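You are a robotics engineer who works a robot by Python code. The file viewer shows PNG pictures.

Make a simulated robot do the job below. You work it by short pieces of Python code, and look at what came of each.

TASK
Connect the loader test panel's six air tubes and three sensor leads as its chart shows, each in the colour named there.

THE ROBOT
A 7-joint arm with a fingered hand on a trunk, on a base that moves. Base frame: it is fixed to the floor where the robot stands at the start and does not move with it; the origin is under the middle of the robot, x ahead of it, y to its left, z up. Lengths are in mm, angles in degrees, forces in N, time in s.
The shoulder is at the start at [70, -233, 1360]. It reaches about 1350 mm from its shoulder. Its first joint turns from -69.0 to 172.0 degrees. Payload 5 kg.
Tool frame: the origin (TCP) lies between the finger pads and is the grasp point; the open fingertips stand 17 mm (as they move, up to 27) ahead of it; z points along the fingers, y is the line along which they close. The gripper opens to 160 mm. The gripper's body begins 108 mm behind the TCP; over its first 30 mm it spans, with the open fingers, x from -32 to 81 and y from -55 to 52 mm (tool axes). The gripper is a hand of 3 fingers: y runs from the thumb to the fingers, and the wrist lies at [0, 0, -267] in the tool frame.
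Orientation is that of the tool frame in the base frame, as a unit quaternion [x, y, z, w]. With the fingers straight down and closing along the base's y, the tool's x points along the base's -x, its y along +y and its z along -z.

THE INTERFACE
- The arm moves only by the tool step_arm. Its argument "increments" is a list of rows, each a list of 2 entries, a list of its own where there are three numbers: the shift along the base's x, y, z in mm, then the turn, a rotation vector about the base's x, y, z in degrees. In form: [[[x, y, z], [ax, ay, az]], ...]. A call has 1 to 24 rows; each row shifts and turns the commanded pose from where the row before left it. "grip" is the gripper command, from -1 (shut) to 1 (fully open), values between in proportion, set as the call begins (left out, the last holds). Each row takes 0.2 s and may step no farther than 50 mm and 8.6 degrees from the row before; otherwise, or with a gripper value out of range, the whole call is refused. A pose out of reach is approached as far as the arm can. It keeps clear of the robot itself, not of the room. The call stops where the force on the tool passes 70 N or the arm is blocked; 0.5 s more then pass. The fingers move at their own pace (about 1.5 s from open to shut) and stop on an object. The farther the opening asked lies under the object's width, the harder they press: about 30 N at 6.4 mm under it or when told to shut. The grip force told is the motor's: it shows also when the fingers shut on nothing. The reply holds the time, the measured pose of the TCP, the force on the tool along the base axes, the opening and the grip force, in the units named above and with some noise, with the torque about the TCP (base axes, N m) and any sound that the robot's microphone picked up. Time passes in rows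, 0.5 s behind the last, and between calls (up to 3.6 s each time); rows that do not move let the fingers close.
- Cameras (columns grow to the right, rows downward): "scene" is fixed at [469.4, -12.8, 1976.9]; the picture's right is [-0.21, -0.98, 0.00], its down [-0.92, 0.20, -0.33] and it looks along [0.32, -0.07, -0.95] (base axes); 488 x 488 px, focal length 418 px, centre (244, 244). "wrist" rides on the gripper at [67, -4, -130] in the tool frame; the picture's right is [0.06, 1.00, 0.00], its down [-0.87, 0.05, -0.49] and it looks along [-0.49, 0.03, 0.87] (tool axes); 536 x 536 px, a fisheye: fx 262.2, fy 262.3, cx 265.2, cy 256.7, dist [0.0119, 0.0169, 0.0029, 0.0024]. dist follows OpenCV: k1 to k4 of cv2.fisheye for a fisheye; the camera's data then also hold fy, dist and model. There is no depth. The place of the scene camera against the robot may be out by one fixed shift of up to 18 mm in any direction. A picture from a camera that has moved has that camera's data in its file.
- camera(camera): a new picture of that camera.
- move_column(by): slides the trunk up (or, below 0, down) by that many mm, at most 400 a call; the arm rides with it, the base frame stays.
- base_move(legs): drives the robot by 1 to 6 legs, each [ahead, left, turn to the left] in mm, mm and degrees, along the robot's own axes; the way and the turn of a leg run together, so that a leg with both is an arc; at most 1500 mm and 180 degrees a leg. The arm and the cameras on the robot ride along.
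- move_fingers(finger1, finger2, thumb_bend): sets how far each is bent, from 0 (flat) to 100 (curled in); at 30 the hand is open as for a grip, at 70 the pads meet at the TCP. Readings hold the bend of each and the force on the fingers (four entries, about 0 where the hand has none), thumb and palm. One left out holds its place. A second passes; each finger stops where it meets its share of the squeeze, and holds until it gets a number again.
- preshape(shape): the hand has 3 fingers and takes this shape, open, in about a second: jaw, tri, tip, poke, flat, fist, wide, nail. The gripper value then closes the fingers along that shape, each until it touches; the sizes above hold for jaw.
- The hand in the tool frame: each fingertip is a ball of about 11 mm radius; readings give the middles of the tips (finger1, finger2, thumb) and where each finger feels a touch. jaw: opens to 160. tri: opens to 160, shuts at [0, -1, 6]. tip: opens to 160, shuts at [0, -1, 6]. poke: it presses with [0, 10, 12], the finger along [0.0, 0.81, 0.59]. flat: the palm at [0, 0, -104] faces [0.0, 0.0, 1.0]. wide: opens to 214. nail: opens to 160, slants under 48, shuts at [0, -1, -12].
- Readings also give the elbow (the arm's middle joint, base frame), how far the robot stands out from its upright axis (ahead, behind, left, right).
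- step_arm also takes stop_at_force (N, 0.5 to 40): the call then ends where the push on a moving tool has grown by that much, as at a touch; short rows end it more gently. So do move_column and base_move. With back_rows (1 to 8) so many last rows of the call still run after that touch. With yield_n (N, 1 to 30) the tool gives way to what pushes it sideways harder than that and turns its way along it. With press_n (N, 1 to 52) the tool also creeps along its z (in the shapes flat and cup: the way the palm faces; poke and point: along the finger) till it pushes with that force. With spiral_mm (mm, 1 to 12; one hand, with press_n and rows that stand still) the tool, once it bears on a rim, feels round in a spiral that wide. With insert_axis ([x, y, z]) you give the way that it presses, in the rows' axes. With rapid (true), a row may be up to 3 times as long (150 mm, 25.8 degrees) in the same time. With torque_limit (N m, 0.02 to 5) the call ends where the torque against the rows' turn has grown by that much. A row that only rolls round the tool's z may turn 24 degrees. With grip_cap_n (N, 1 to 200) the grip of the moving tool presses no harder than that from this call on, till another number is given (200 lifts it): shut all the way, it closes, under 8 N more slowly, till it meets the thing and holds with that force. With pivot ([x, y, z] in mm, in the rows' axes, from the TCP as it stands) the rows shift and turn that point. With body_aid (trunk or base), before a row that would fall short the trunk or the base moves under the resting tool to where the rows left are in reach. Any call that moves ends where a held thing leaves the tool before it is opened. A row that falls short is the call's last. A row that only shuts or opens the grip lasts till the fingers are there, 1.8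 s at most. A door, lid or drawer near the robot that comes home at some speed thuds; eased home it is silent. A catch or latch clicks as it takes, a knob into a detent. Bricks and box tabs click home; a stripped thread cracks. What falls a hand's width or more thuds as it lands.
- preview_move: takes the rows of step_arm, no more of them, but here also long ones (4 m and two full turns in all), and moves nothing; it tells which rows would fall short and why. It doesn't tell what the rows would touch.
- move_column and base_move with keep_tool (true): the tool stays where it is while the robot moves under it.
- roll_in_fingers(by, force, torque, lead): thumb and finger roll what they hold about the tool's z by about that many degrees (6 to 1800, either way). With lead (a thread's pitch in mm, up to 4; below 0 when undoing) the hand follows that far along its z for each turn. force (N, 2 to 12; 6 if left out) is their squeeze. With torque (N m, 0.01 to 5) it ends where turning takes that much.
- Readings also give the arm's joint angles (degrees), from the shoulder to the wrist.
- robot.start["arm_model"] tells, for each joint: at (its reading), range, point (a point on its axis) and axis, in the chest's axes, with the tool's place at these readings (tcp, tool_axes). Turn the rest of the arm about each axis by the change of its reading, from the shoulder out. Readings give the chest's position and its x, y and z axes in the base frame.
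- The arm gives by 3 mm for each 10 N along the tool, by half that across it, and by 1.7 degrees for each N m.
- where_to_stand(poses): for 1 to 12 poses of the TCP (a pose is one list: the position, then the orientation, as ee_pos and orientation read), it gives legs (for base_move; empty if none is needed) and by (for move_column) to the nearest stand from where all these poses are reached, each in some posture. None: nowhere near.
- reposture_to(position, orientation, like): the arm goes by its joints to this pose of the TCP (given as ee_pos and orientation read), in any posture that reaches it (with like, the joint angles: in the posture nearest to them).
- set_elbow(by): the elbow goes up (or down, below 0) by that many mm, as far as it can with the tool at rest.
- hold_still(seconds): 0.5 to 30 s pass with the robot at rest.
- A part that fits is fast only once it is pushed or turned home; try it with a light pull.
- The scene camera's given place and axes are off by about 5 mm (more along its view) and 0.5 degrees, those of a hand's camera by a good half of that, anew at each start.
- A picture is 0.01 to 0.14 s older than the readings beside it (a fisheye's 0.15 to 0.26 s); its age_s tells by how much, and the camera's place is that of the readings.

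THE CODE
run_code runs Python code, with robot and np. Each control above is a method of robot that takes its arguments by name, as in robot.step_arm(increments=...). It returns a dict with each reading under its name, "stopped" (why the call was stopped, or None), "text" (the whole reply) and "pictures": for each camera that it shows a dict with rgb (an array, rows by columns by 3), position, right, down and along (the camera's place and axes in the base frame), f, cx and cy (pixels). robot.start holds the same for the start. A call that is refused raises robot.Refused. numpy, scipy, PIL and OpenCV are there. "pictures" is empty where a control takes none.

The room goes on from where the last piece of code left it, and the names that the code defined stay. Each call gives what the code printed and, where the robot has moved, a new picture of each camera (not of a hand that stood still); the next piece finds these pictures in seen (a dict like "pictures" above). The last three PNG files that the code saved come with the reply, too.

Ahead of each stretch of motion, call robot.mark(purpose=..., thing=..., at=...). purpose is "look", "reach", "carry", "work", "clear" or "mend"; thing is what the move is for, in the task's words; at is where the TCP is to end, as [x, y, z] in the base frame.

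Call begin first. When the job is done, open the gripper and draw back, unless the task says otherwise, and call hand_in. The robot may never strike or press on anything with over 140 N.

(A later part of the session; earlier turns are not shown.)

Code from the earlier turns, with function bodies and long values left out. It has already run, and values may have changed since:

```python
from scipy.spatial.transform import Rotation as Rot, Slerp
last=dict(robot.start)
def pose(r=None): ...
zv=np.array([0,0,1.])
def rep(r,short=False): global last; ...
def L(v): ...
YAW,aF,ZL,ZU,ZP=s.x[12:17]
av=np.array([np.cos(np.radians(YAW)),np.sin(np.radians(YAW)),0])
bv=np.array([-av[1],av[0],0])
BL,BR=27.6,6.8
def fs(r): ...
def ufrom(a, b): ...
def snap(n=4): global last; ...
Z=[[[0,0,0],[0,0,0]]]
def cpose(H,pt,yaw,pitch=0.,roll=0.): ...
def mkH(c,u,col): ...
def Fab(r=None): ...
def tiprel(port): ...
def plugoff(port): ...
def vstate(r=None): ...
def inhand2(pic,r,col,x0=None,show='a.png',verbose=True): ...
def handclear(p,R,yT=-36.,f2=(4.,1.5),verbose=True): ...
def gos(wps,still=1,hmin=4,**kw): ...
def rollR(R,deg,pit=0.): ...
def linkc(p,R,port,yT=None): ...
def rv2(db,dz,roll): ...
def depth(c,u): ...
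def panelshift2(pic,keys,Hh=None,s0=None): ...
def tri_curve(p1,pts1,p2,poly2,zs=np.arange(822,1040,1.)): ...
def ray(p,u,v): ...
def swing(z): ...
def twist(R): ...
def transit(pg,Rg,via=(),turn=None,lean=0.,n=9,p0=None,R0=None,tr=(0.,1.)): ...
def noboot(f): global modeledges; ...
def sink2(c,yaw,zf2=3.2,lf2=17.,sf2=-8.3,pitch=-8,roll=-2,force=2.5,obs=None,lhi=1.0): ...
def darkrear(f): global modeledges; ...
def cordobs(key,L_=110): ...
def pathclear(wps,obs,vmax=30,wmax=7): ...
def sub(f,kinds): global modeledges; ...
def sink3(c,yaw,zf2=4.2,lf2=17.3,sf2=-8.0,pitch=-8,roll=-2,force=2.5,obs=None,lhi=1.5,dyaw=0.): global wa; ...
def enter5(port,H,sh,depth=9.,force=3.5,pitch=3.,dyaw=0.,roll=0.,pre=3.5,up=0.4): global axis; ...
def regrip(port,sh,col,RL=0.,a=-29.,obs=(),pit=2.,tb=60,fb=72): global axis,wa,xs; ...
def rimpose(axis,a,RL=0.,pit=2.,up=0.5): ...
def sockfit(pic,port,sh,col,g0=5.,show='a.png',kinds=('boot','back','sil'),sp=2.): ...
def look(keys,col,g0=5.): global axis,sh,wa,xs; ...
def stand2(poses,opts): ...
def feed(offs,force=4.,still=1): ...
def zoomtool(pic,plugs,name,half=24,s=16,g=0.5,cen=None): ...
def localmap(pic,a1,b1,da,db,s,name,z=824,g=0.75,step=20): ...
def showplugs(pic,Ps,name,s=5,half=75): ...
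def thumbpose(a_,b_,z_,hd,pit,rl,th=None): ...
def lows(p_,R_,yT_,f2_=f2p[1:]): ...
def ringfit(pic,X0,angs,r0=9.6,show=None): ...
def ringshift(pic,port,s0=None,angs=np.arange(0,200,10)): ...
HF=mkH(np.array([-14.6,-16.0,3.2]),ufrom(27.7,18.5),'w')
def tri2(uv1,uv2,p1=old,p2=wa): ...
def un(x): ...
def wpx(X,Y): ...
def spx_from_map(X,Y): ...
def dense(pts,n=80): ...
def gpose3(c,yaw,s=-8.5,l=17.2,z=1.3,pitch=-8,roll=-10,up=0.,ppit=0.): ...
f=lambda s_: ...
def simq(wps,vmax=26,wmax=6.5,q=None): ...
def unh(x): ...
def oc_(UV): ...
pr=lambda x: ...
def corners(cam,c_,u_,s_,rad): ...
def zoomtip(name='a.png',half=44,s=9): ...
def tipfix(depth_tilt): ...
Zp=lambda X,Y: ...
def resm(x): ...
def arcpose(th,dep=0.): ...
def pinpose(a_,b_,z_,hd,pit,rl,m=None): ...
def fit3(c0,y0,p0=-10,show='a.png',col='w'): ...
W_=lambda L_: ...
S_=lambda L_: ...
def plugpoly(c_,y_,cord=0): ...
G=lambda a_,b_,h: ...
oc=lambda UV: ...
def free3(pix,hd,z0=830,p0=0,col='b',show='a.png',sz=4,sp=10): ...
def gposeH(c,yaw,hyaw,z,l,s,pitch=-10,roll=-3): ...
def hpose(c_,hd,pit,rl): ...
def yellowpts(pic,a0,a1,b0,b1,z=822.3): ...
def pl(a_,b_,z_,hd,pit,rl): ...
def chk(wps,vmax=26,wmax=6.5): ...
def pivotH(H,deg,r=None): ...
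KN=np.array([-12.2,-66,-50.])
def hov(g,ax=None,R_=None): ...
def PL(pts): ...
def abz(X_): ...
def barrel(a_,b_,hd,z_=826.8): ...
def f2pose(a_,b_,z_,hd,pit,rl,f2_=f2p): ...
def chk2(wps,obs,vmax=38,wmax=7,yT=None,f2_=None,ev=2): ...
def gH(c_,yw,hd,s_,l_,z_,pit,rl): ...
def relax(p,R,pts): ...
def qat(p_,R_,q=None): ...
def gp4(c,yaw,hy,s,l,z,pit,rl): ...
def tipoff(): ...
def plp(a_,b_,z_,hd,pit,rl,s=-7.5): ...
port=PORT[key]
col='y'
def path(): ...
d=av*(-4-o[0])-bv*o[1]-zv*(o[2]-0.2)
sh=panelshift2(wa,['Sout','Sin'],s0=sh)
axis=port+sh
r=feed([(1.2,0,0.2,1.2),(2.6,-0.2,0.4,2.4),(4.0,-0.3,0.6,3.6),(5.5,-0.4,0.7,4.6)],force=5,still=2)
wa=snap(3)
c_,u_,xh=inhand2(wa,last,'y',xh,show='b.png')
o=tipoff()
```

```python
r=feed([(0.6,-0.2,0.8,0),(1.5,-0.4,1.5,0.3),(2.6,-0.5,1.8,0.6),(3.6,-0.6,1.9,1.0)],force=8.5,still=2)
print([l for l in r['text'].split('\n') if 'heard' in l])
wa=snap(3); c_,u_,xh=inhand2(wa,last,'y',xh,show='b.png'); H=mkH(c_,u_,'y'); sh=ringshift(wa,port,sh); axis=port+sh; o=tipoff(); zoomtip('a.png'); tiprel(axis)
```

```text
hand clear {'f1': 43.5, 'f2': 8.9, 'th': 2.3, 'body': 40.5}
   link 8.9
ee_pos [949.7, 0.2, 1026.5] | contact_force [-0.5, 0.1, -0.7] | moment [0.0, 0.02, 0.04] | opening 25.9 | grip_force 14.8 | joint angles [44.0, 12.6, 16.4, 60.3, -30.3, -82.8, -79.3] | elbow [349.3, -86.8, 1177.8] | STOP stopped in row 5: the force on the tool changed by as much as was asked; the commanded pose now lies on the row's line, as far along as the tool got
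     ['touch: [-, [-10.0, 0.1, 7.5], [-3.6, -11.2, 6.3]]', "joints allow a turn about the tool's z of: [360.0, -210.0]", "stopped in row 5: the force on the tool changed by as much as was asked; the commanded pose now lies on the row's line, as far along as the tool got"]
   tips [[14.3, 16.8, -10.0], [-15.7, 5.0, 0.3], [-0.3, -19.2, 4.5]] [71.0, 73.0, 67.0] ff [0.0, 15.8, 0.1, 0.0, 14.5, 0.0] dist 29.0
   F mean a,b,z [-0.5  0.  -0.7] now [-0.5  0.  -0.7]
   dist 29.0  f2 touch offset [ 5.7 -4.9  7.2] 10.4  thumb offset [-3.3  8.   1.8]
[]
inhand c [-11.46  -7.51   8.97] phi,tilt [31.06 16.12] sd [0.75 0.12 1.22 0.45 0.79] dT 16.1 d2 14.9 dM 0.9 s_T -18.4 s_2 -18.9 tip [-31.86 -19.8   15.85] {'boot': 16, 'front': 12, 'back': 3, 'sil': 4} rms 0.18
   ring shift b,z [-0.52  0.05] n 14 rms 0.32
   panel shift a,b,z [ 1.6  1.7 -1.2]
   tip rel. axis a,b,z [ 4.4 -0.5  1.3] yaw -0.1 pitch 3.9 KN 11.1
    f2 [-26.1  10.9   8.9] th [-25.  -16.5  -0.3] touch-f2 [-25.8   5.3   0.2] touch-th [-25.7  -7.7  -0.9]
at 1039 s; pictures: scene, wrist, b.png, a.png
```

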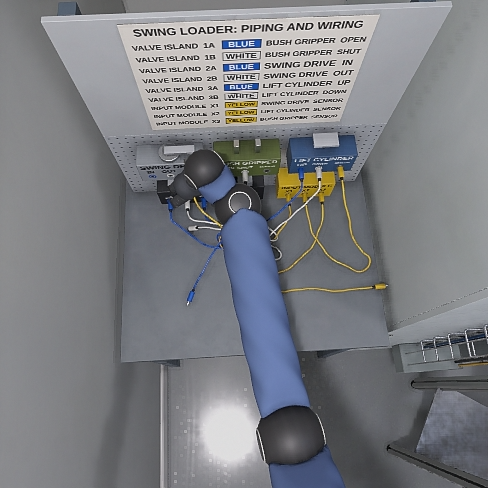

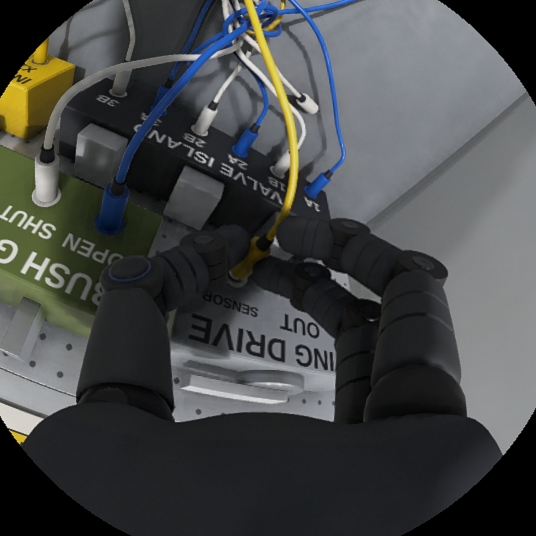

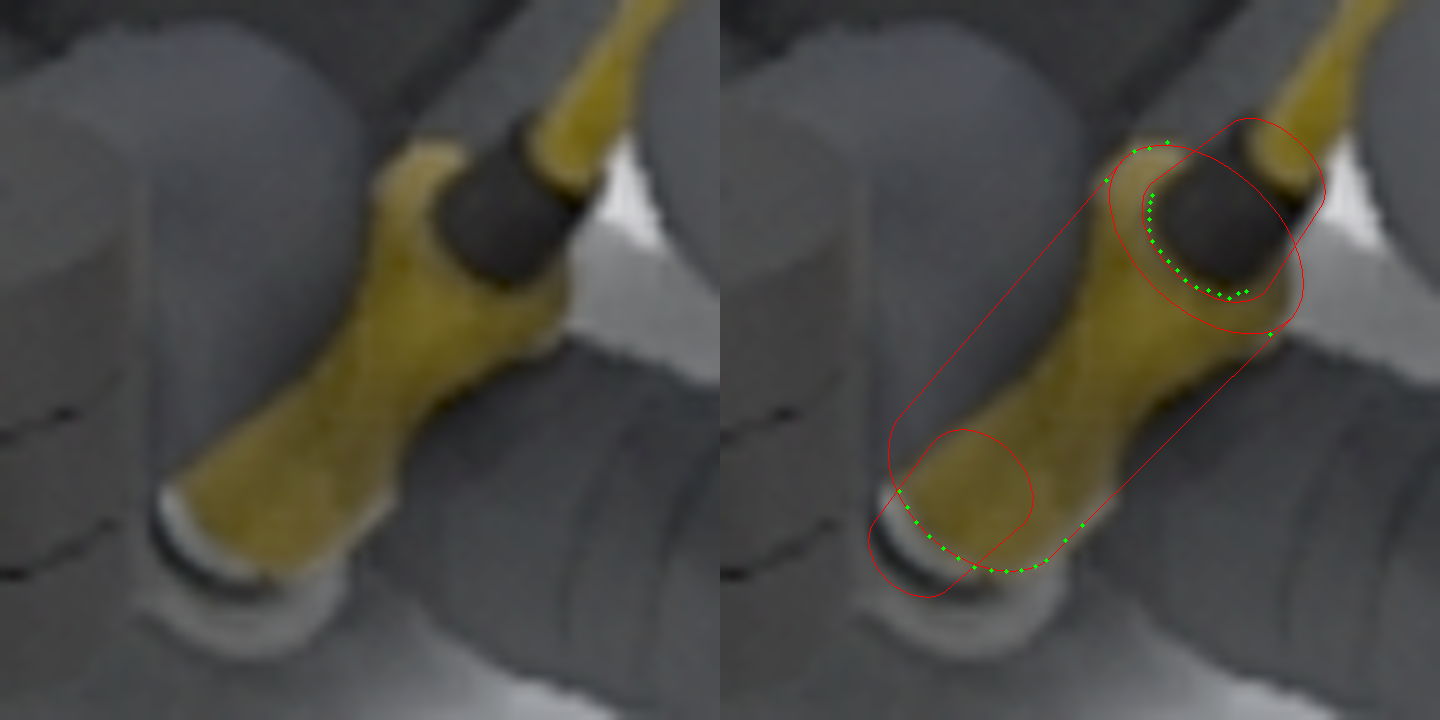

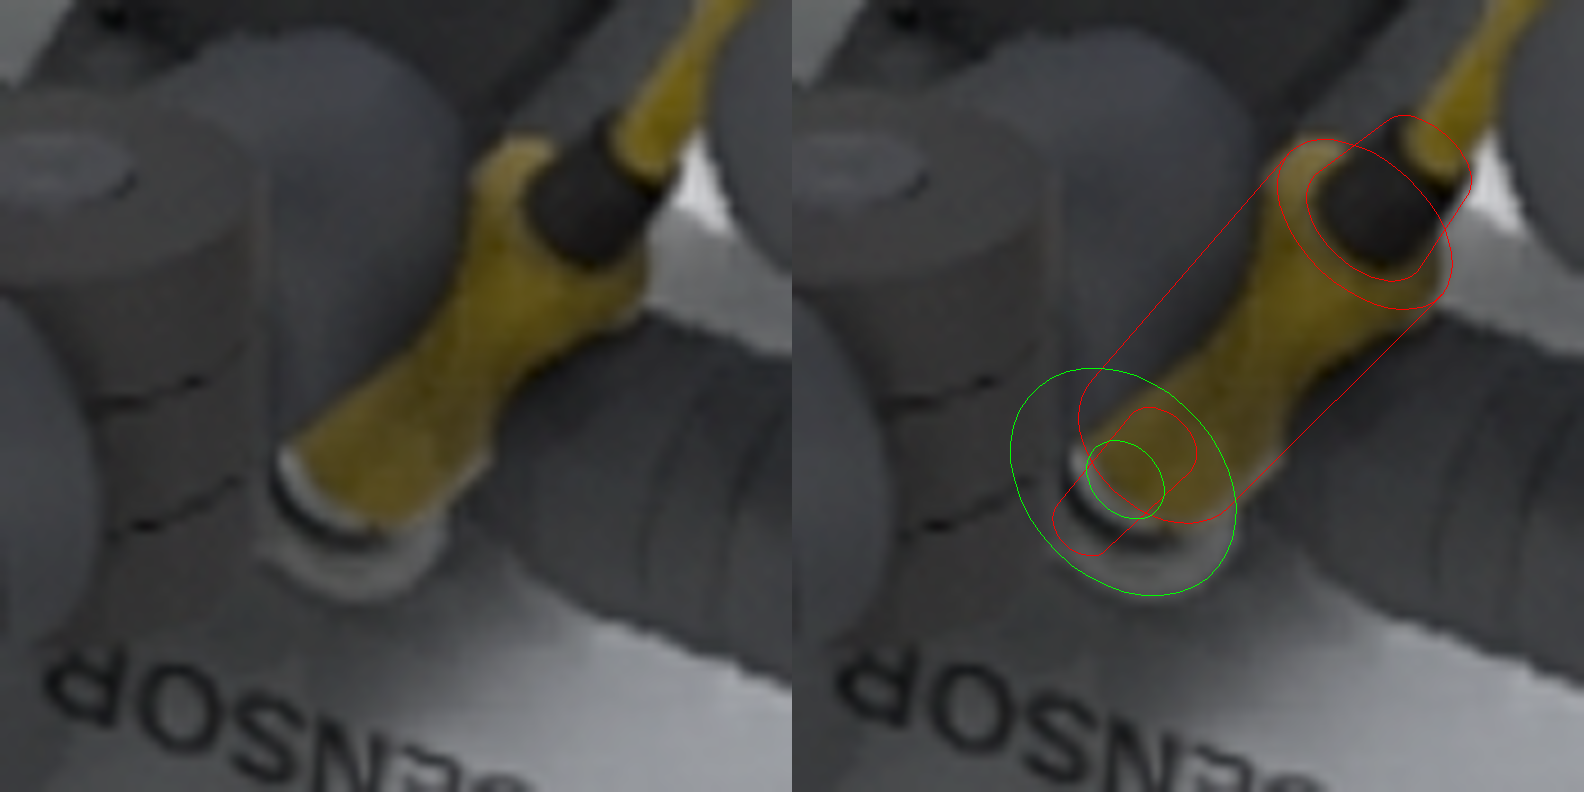

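```python
r=rep(robot.step_arm(increments=[[L(av*1.1),[0,0,0]]]*2+Z*3)); fs(r); F=Fab(r); vstate()
p,R=pose(); M=np.array(r['moment']); Fv=np.array(r['mean force']); rr=np.cross(Fv,M)/(Fv@Fv)*1000; w_=p+rr-axis; print('line of action passes at b,z',np.round([w_@bv,w_[2]],1),'a',round(w_@av,1))
for nm,t in (('thumb knuckle',(0,-30,-17)),('thumb nail',(-7,-24,17)),('KN',KN),('f2 nail',(-21,-0.4,11.6))):
    w_=p+R@np.array(t)-axis; print(nm,np.round([w_@av,w_@bv,w_[2]],1))
wa=snap(3); c_,u_,xh=inhand2(wa,last,'y',xh,show='b.png'); H=mkH(c_,u_,'y'); sh=ringshift(wa,port,sh); axis=port+sh; o=tipoff(); zoomtip('a.png'); tiprel(axis)
```

```text
ee_pos [950.2, 0.4, 1025.6] | contact_force [-6.4, 0.4, -0.7] | moment [-0.02, 0.06, 0.0] | opening 25.9 | grip_force 14.2 | joint angles [44.2, 12.7, 16.3, 59.9, -30.2, -82.6, -79.4] | elbow [350.7, -86.6, 1180.8]  
     ['mean force: [-6.31, 0.42, -0.42]', 'touch: [-, [-10.2, 1.1, 7.4], [-4.2, -10.9, 6.7]]', "joints allow a turn about the tool's z of: [360.0, -210.0]"]
   tips [[14.3, 16.8, -10.0], [-15.7, 5.0, 0.3], [0.3, -17.7, 5.3]] [71.0, 73.0, 67.0] ff [0.0, 15.4, 0.0, 0.0, 14.6, 0.0] dist 28.2
   F mean a,b,z [-6.3 -0.5 -0.4] now [-6.4 -0.5 -0.7]
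   dist 28.2  f2 touch offset [ 5.5 -3.9  7.1] 9.8  thumb offset [-4.5  6.8  1.4]
line of action passes at b,z [-1.  -6.2] a -35.5
thumb knuckle [-27.  -30.3  19.4]
thumb nail [-12.8 -16.1  -9.5]
KN [-10.7 -61.6  55.4]
f2 nail [-15.1  10.    0.3]
inhand c [-12.    -7.48  10.03] phi,tilt [31.56 15.34] sd [0.6  0.13 0.98 0.5  0.7 ] dT 15.5 d2 15.2 dM 1.5 s_T -20.0 s_2 -19.6 tip [-32.38 -19.99  16.59] {'boot': 15, 'front': 12, 'back': 3, 'sil': 2} rms 0.17
   ring shift b,z [-0.28 -0.62] n 13 rms 0.18
   panel shift a,b,z [ 1.5  1.4 -1.7]
   tip rel. axis a,b,z [5.8 0.1 0.4] yaw -0.8 pitch 4.5 KN 10.4
    f2 [-25.4  11.4   8.5] th [-25.4 -14.9  -1.7] touch-f2 [-25.5   6.6  -0. ] touch-th [-24.6  -6.7  -1.4]
at 1040 s; pictures: scene, wrist, b.png, a.png
```

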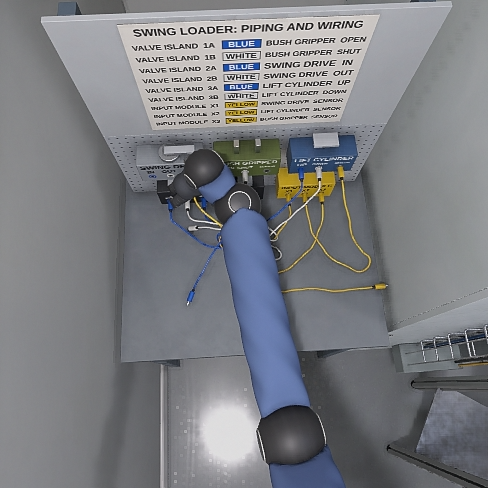

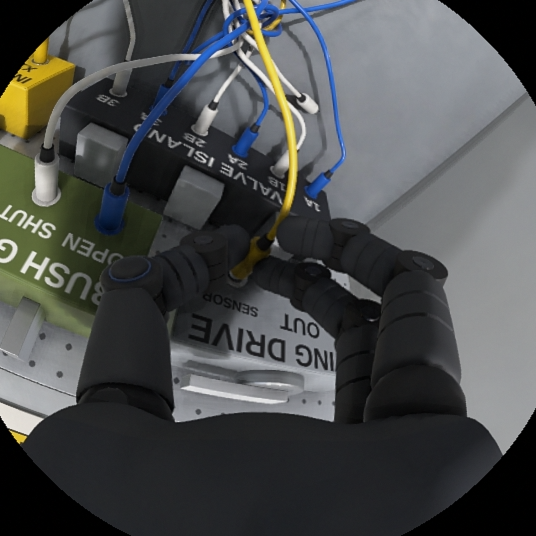

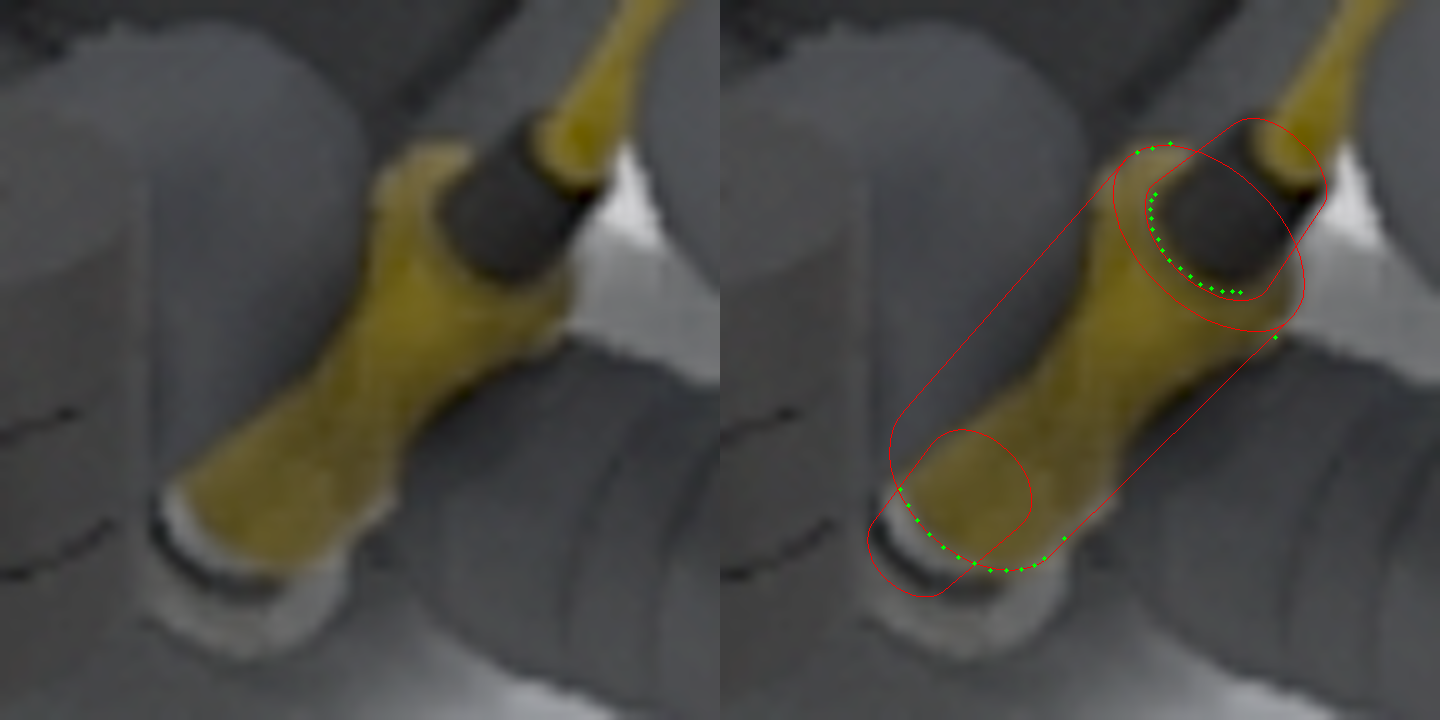

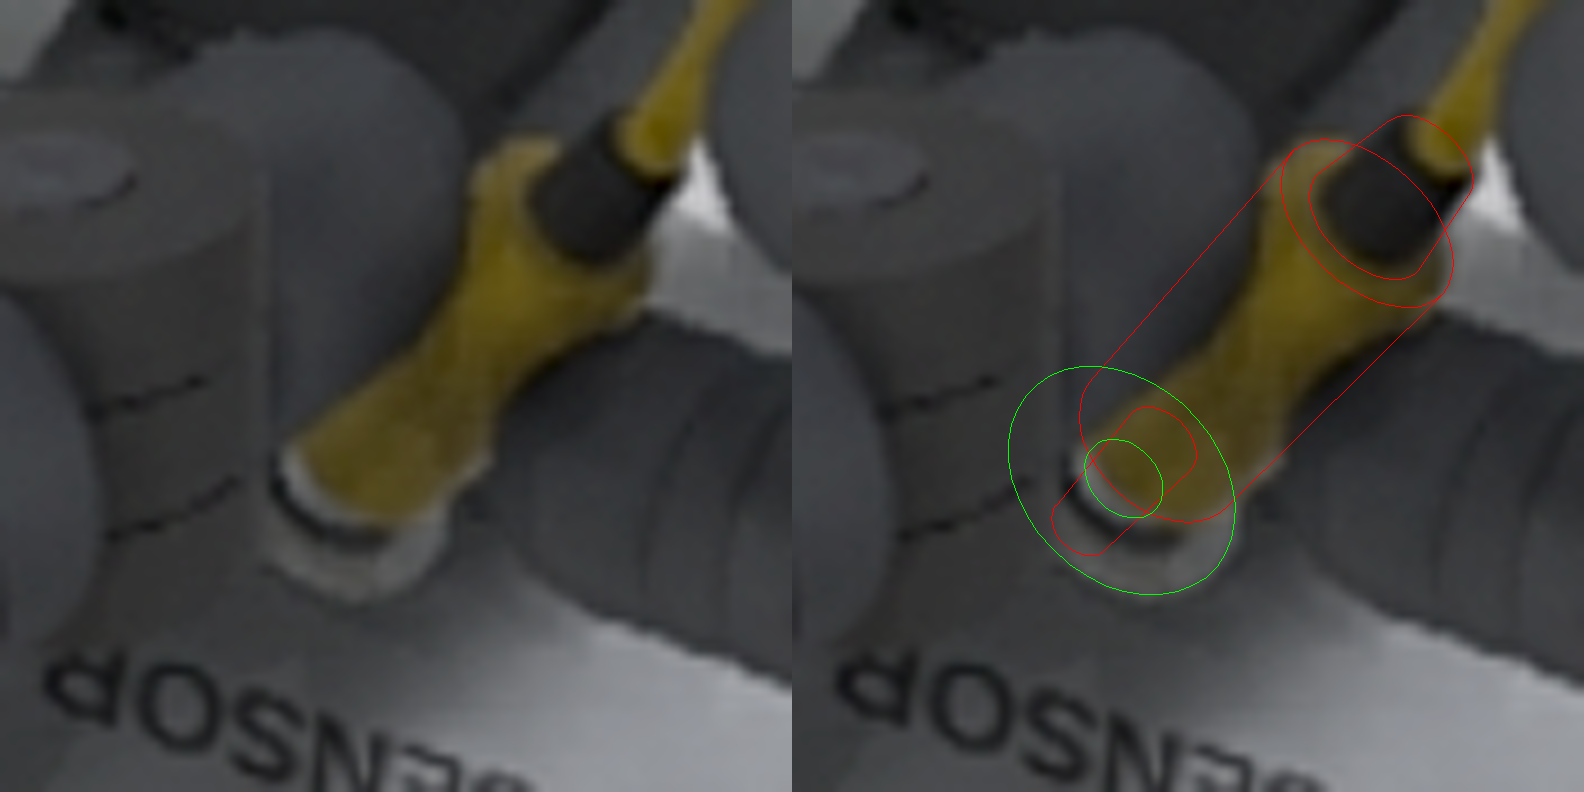

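```python
r=rep(robot.step_arm(increments=[[L(zv*0.8-bv*0.15),[0,0,0]]]*3+Z*3)); fs(r); F=Fab(r); vstate()
print([l for l in r['text'].split('\n') if 'heard' in l])
wa=snap(3); c_,u_,xh=inhand2(wa,last,'y',xh,show='b.png'); H=mkH(c_,u_,'y'); sh=ringshift(wa,port,sh); axis=port+sh; o=tipoff(); zoomtip('a.png'); tiprel(axis)
```

```text
ee_pos [951.2, 0.4, 1028.0] | contact_force [-5.9, 1.9, -2.6] | moment [0.02, 0.09, 0.02] | opening 25.9 | grip_force 13.9 | joint angles [44.3, 12.7, 16.5, 59.9, -30.4, -83.0, -79.4] | elbow [352.1, -87.8, 1181.9]  
     ['mean force: [-5.82, 1.32, -2.92]', 'touch: [-, [-10.2, 1.0, 8.1], [-4.5, -9.2, 7.1]]', "joints allow a turn about the tool's z of: [360.0, -210.0]"]
   tips [[14.3, 16.8, -10.0], [-15.6, 5.9, -0.1], [0.3, -17.7, 5.3]] [71.0, 73.0, 67.0] ff [0.1, 15.2, 0.0, 0.0, 12.9, 0.0] dist 29.0
   F mean a,b,z [-6.   0.5 -2.9] now [-6.1  1.  -2.6]
   dist 29.0  f2 touch offset [ 5.4 -4.9  8.2] 11.0  thumb offset [-4.8  8.5  1.8]
[]
inhand c [-11.77  -7.33  10.31] phi,tilt [31.77 18.25] sd [0.78 0.13 1.28 0.51 0.79] dT 15.5 d2 15.9 dM 1.0 s_T -19.9 s_2 -20.6 tip [-31.8  -19.73  18.08] {'boot': 15, 'front': 9, 'back': 3, 'sil': 2} rms 0.17
   ring shift b,z [ 3.09 -2.77] n 12 rms 0.96
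   panel shift a,b,z [-0.4  3.5 -2.9]
   tip rel. axis a,b,z [ 8.4 -1.   2.3] yaw -0.3 pitch 1.4 KN 7.4
    f2 [-23.4  10.7  12.5] th [-22.6 -16.3   2. ] touch-f2 [-22.5   5.3   3. ] touch-th [-22.4  -6.4   2. ]
at 1041 s; pictures: scene, wrist, b.png, a.png
```

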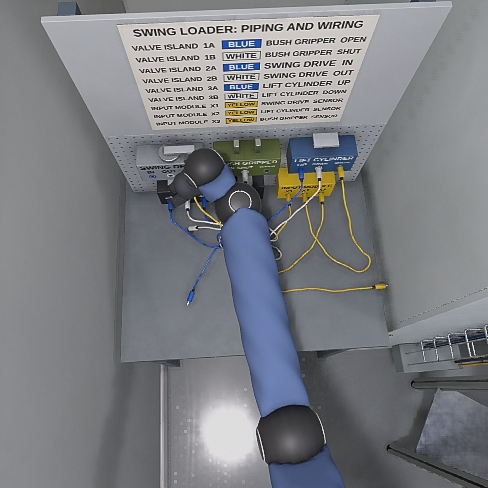

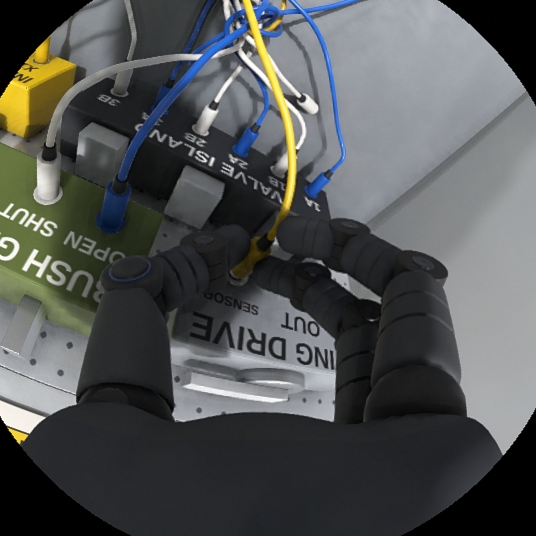

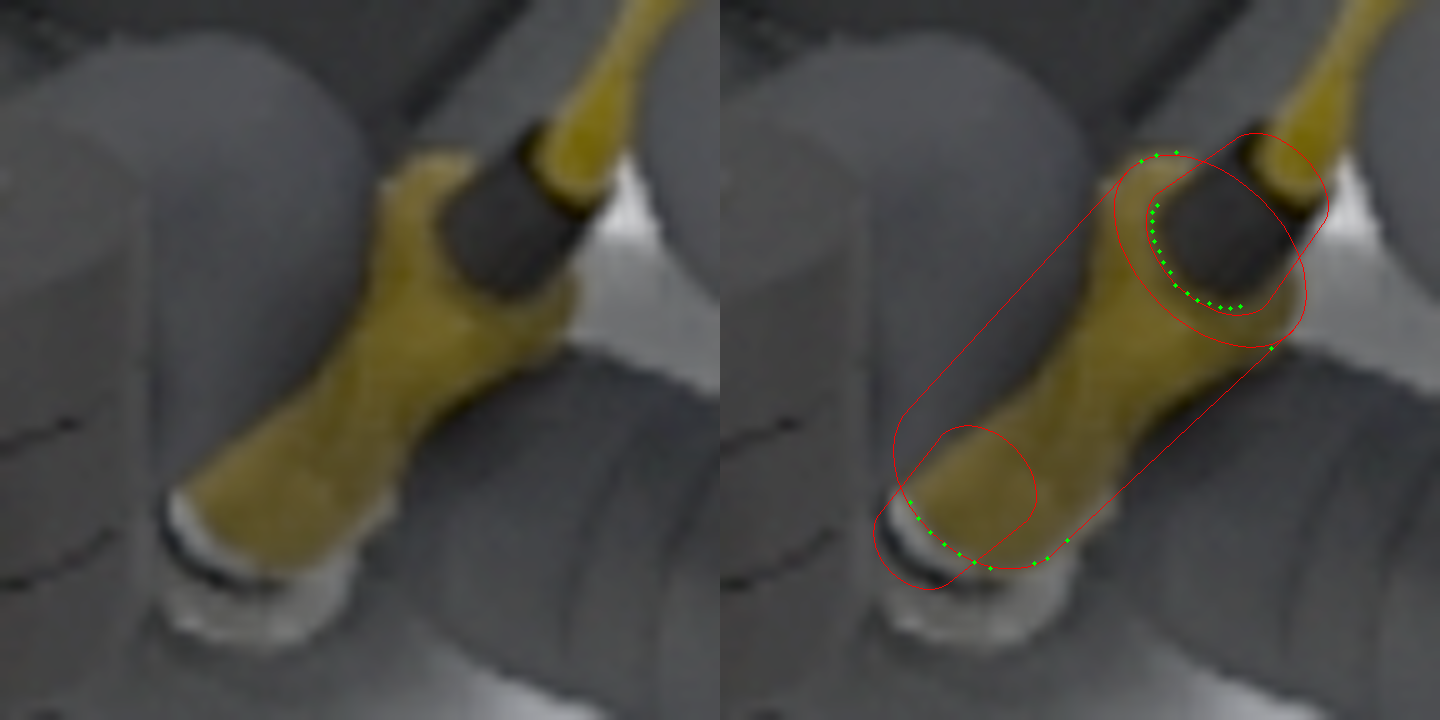

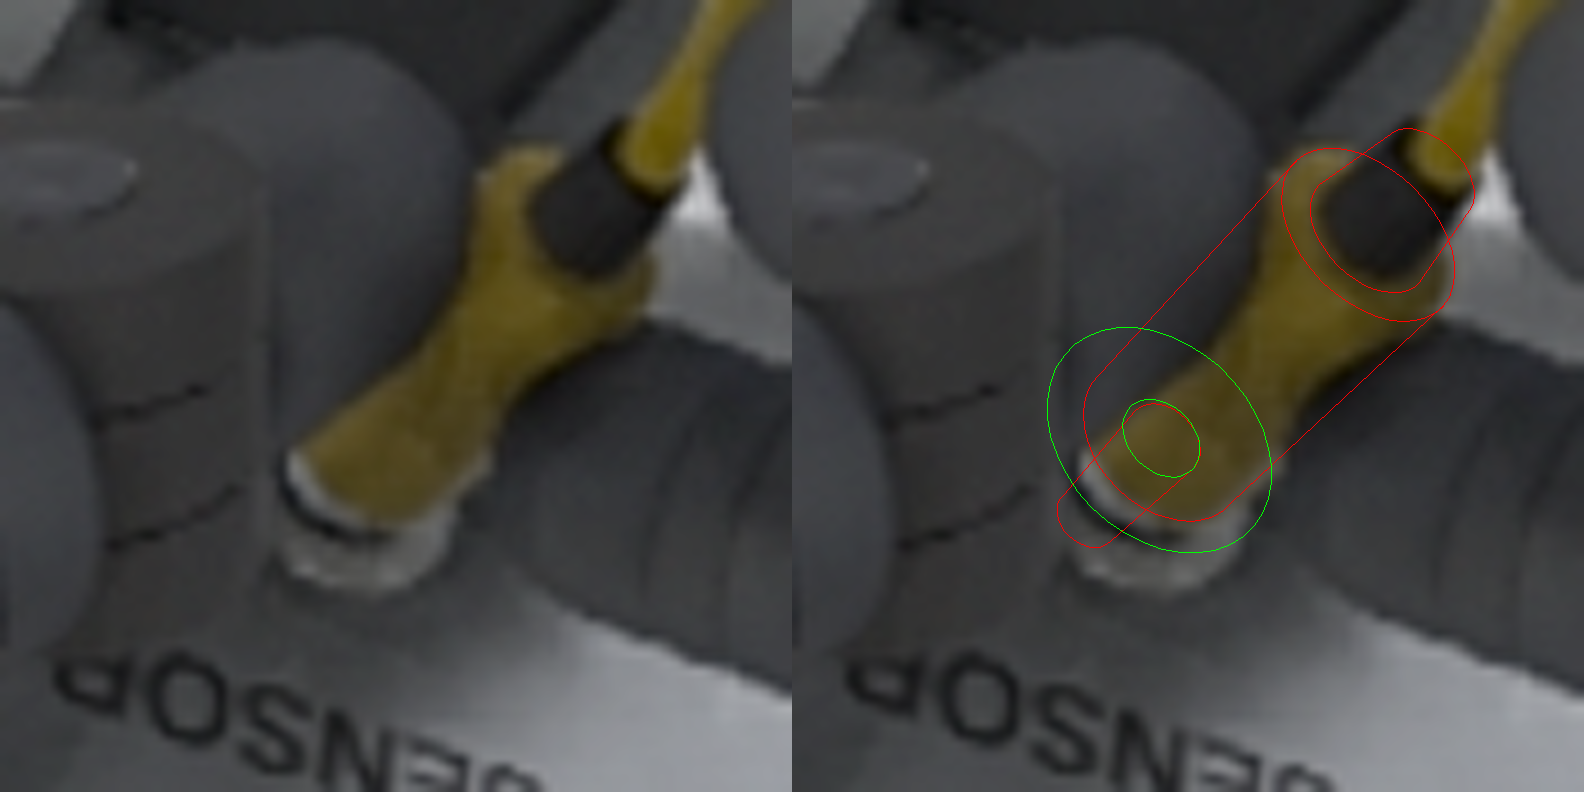

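```python
sh=av*1.5+bv*1.4-zv*1.5; axis=port+sh
p,R=pose()
for yT in (-17.7,-25,-32): print(yT,handclear(p-av*1.2,R,yT,(8,4),False),'link %.1f'%linkc(p-av*1.2,R,axis,yT))
gap=5.3; pc=axis-av*(gap+BL/2)
for ds,pit in ((0,0),(-1.5,2)):
    pg,Rg=cpose(HF,pc+av*ds,YAW,pit,22); d=pg-p; print(np.round([d@av,d@bv,d[2]],1),np.degrees(Rot.from_matrix(Rg@R.T).as_rotvec()).round(1),handclear(pg,Rg,-32,(8,4),False),relax(pg,Rg,[(-15,8,4),(0,-32,5),(-15.3,-1,-2.5),(0,-25,5)]))
```

```text
-17.7 6.0 link 14.2
-25 4.0 link 12.0
-32 2.1 link 9.7
[-4.5  7.4 -7.4] [ 0.6  1.8 -3.5] 8.1 [array([-29.1,  21.8,  -0.6]), array([-23.7, -20.1,  -6.8]), array([-26.9,  12.9,   5.6]), array([-26.8, -13.8,  -6.8])]
[-6.   7.4 -8.1] [ 0.4 -0.2 -3.5] 10.8 [array([-30.6,  21.8,  -1. ]), array([-25. , -20.1,  -7. ]), array([-28.6,  12.9,   5.3]), array([-28.1, -13.8,  -7.1])]
at 1041 s; pictures: none, as the robot has not moved
```

```python
robot.mark(purpose='mend',thing='yellow sensor plug in SWING DRIVE SENSOR: deeper grip to press it home',at=L(cpose(HF,pc,YAW,0,22)[0]))
r=rep(robot.step_arm(increments=[[L(-av*1.7-zv*1.5+bv*0.3),[0,0,0]]]+Z*2)); F=Fab(r)
if abs(F[0])<2.5:
    r=rep(robot.move_fingers(thumb_bend=60.5,finger2=72)); fs(r); Fab(r)
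wa=snap(4); sh=ringshift(wa,port,sh); axis=port+sh
xs,rear=sockfit(wa,port,sh,col,5.3,sp=5); tiprel(axis)
```

```text
ee_pos [951.1, 0.4, 1027.8] | contact_force [-0.6, 0.0, -1.9] | moment [-0.01, 0.06, 0.0] | opening 26.1 | grip_force 14.4 | joint angles [44.1, 12.6, 16.5, 60.3, -30.4, -82.9, -79.3] | elbow [348.5, -87.0, 1177.6]  
     ['mean force: [-1.97, -0.04, -1.57]', 'touch: [-, [-9.6, 1.1, 8.5], [-4.6, -11.1, 6.6]]', "joints allow a turn about the tool's z of: [360.0, -210.0]"]
   F mean a,b,z [-1.9 -0.3 -1.6] now [-0.6 -0.1 -1.9]
ee_pos [949.8, 1.1, 1027.5] | contact_force [-0.8, 0.8, 0.1] | moment [0.01, 0.0, 0.02] | opening 38.6 | grip_force 1.0 | joint angles [44.1, 12.6, 16.5, 60.4, -30.4, -82.8, -79.3] | elbow [350.7, -86.1, 1178.8]  
     ['mean force: [-0.36, 0.21, -0.19]', 'touch: [-, [-9.0, -0.4, 7.3], -]']
   tips [[15.5, 16.5, -10.1], [-15.0, 7.1, 3.6], [0.2, -33.2, 5.0]] [72.0, 72.0, 60.0] ff [0.0, 1.2, 0.0, 0.0, 0.1, 0.0] dist 43.1
   F mean a,b,z [-0.4  0.2 -0.2] now [-0.9  0.7  0.1]
   ring shift b,z [0.39 0.85] n 17 rms 0.22
   panel shift a,b,z [ 1.8  1.9 -0.9]
   sockfit gap 3.4 yaw 0.6 pitch 5.5 db 0.2 dz -0.1 sd [0.8 0.8 1.5] {'boot': 17, 'front': 0, 'back': 5, 'sil': 26} rms 0.23
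    f2 [-26.1  13.3   7.4] th [-17.8 -28.6   1.2] touch-f2 [-25.9   4.6   1.9]
at 1044 s; pictures: scene, wrist, a.png
```

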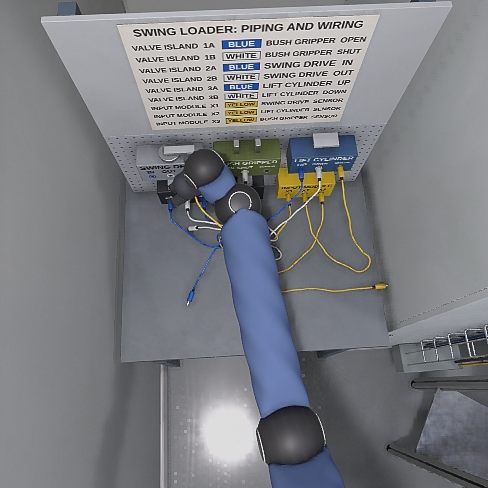

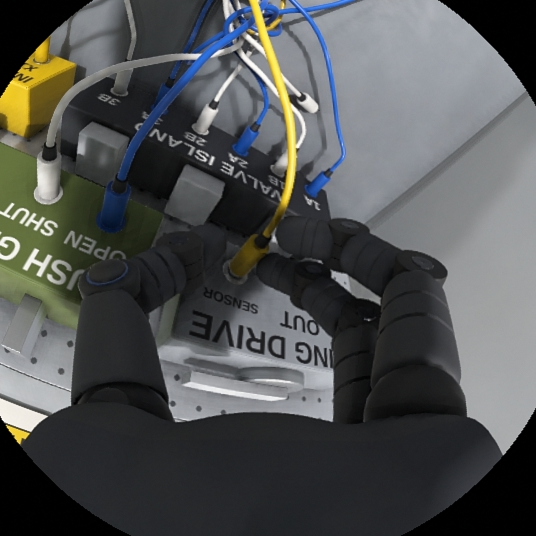

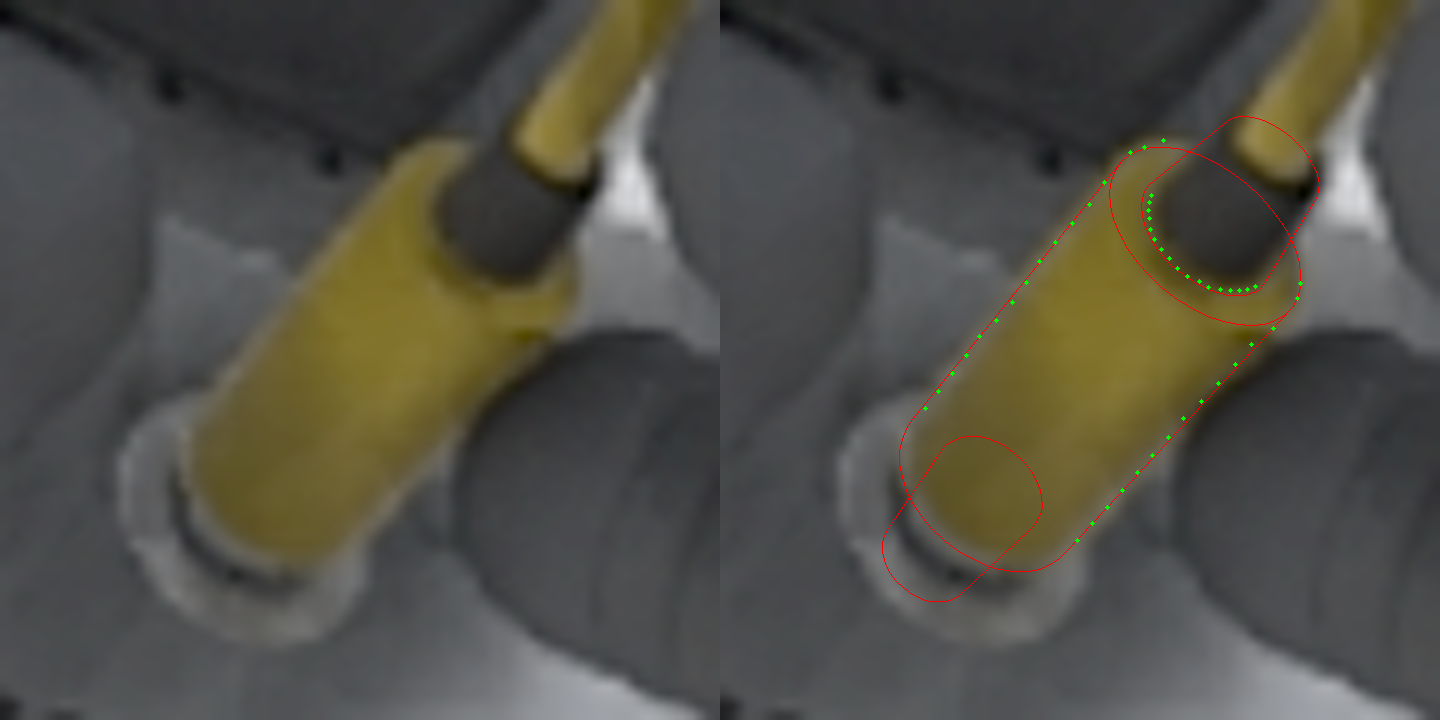

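```python
pc=axis-av*(4.3+BL/2)-zv*1.0
pg,Rg=cpose(HF,pc-av*0.7,YAW,1,22); p,R=pose(); print(np.round([(pg-p)@av,(pg-p)@bv,(pg-p)[2]],1))
lr=rollR(np.eye(3),22)@bv
r=gos([(p+lr*4.5-av*1.5,R),(pg,Rg)],still=2,vmax=6,wmax=4,stop_at_force=4); fs(r); Fab(r)
wa=snap(3); sh=ringshift(wa,port,sh); axis=port+sh; xs,rear=sockfit(wa,port,sh,col,4.3,sp=5); tiprel(axis); p,R=pose(); print('rear in tool',R.T@(rear-p),'HF rear',HF['c']-HF['u']*BL/2)
```

```text
[-3.3  8.3 -8.7]
sim end q [ 45.  13.  15.  58. -28. -82. -77.] min margin 33 min clear 57 rows 5
   hand clear start 1 min 2 end 8
ee_pos [948.9, 8.5, 1017.6] | contact_force [1.0, 0.1, 0.4] | moment [0.03, 0.01, 0.05] | opening 38.6 | grip_force 0.1 | joint angles [43.8, 12.6, 14.4, 60.0, -27.8, -82.6, -76.7] | elbow [346.7, -86.9, 1175.9]  
     ['mean force: [-0.69, -0.04, 0.5]', "joints allow a turn about the tool's z of: [360.0, -220.0]"]
   tips [[15.5, 16.5, -10.1], [-15.4, 6.5, 4.2], [0.2, -33.2, 5.0]] [72.0, 72.0, 60.0] ff [0.0, 0.0, 0.0, 0.0, 0.0, 0.0] dist 42.7
   F mean a,b,z [-0.7 -0.1  0.5] now [1.  0.2 0.4]
   ring shift b,z [ 0.53 -1.62] n 20 rms 0.28
   panel shift a,b,z [ 1.   2.2 -1.9]
   sockfit gap 5.2 yaw 2.9 pitch 3.1 db 0.1 dz -0.1 sd [1.2 0.7 1.7] {'boot': 17, 'front': 0, 'back': 3, 'sil': 25} rms 0.21
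    f2 [-27.9  19.5  -2.6] th [-23.1 -22.5  -8.6]
rear in tool [ -2.93 -10.37  -1.19] HF rear [-3.01 -9.92 -1.18]
at 1045 s; pictures: scene, wrist, a.png
```

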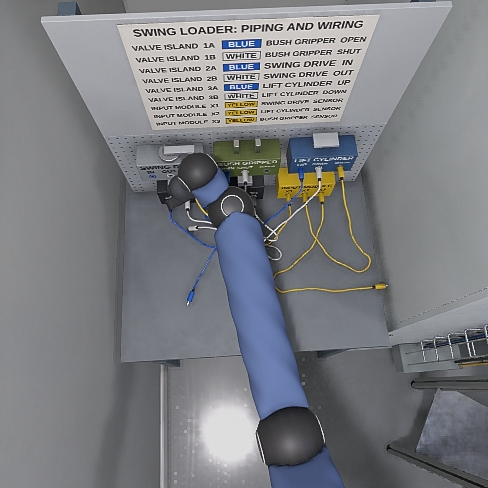

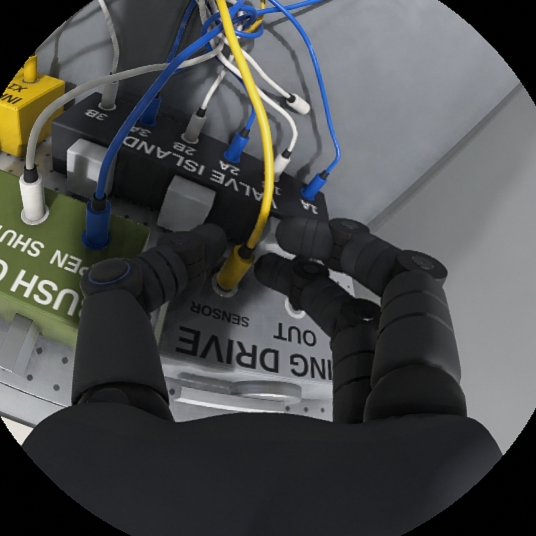

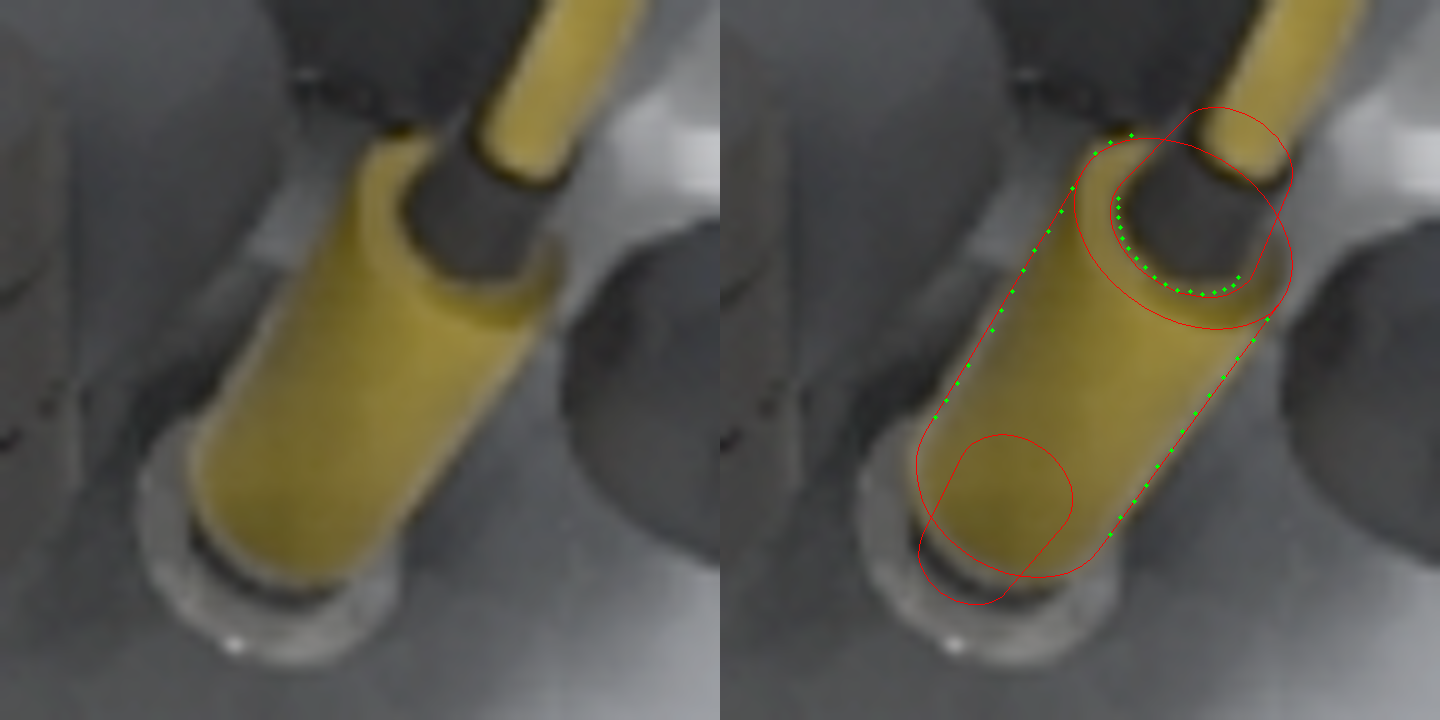

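```python
r=rep(robot.move_fingers(thumb_bend=62.5,finger2=76)); fs(r); Fab(r); vstate()
r=rep(robot.move_fingers(thumb_bend=65.5,finger2=80)); fs(r); Fab(r); vstate()
wa=snap(3); sh=ringshift(wa,port,sh); axis=port+sh; tiprel(axis); o=plugoff(axis); c_,u_,xh=inhand2(wa,last,'y'); H=mkH(c_,u_,'y'); tipoff()
```

```text
ee_pos [948.5, 9.9, 1017.7] | contact_force [-1.3, 3.9, -0.7] | moment [-0.02, -0.01, 0.05] | opening 33.8 | grip_force 5.2 | joint angles [43.8, 12.5, 14.4, 59.9, -27.8, -82.6, -76.7] | elbow [346.7, -86.9, 1175.9]  
     ['mean force: [-0.37, 1.2, 0.2]', 'touch: [-, [-12.4, -11.0, -3.8], [-5.2, -23.0, -2.4]]']
   tips [[15.5, 16.5, -10.1], [-15.3, -2.8, -3.8], [-0.3, -27.7, 4.7]] [72.0, 76.0, 62.0] ff [0.1, 6.3, 0.1, 0.0, 3.8, 0.0] dist 30.3
   F mean a,b,z [-0.5  1.1  0.2] now [-1.9  3.7 -0.7]
   dist 30.3  f2 touch offset [ 2.9 -8.2  0. ] 8.7  thumb offset [-4.9  4.7 -7.1]
ee_pos [949.4, 7.1, 1016.9] | contact_force [3.8, -1.0, 0.8] | moment [0.02, 0.05, 0.0] | opening 27.4 | grip_force 20.6 | joint angles [43.9, 12.6, 14.4, 59.9, -27.8, -82.6, -76.7] | elbow [349.2, -84.3, 1176.3]  
     ['mean force: [0.85, 0.46, 0.08]', 'touch: [-, [-11.3, -5.0, -5.2], [-4.8, -16.8, -2.7]]']
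   tips [[15.5, 16.5, -10.1], [-15.4, 1.2, -4.3], [0.3, -20.1, 6.9]] [72.0, 75.0, 67.0] ff [0.1, 20.7, 0.0, 0.0, 21.5, 0.0] dist 28.7
   F mean a,b,z [0.8 0.6 0.1] now [ 3.9 -0.4  0.8]
   dist 28.7  f2 touch offset [ 4.1 -6.2 -0.9] 7.5  thumb offset [-5.1  3.3 -9.6]
   ring shift b,z [ 1.38 -0.85] n 12 rms 0.82
   panel shift a,b,z [ 0.3  3.3 -2.3]
    f2 [-25.    9.9   6.3] th [-24.8 -14.   -9.7] touch-f2 [-26.    2.5   5.7] touch-th [-25.3 -10.4   1.1]
   touch mid rel. axis [-25.6  -3.9   3.4]
inhand c [-15.92 -15.07   0.58] phi,tilt [25.91 22.69] sd [1.36 0.19 1.93 0.54 0.76] dT 15.7 d2 14.5 dM 0.8 s_T -22.8 s_2 -22.7 tip [-36.5  -25.07  10.15] {'boot': 11, 'front': 9, 'back': 0, 'sil': 8} rms 0.12
   tip rel. axis a,b,z [ 9.  -2.7  1.1] yaw 2.3 pitch -2.5 KN 13.6
at 1047 s; pictures: scene, wrist, a.png
```

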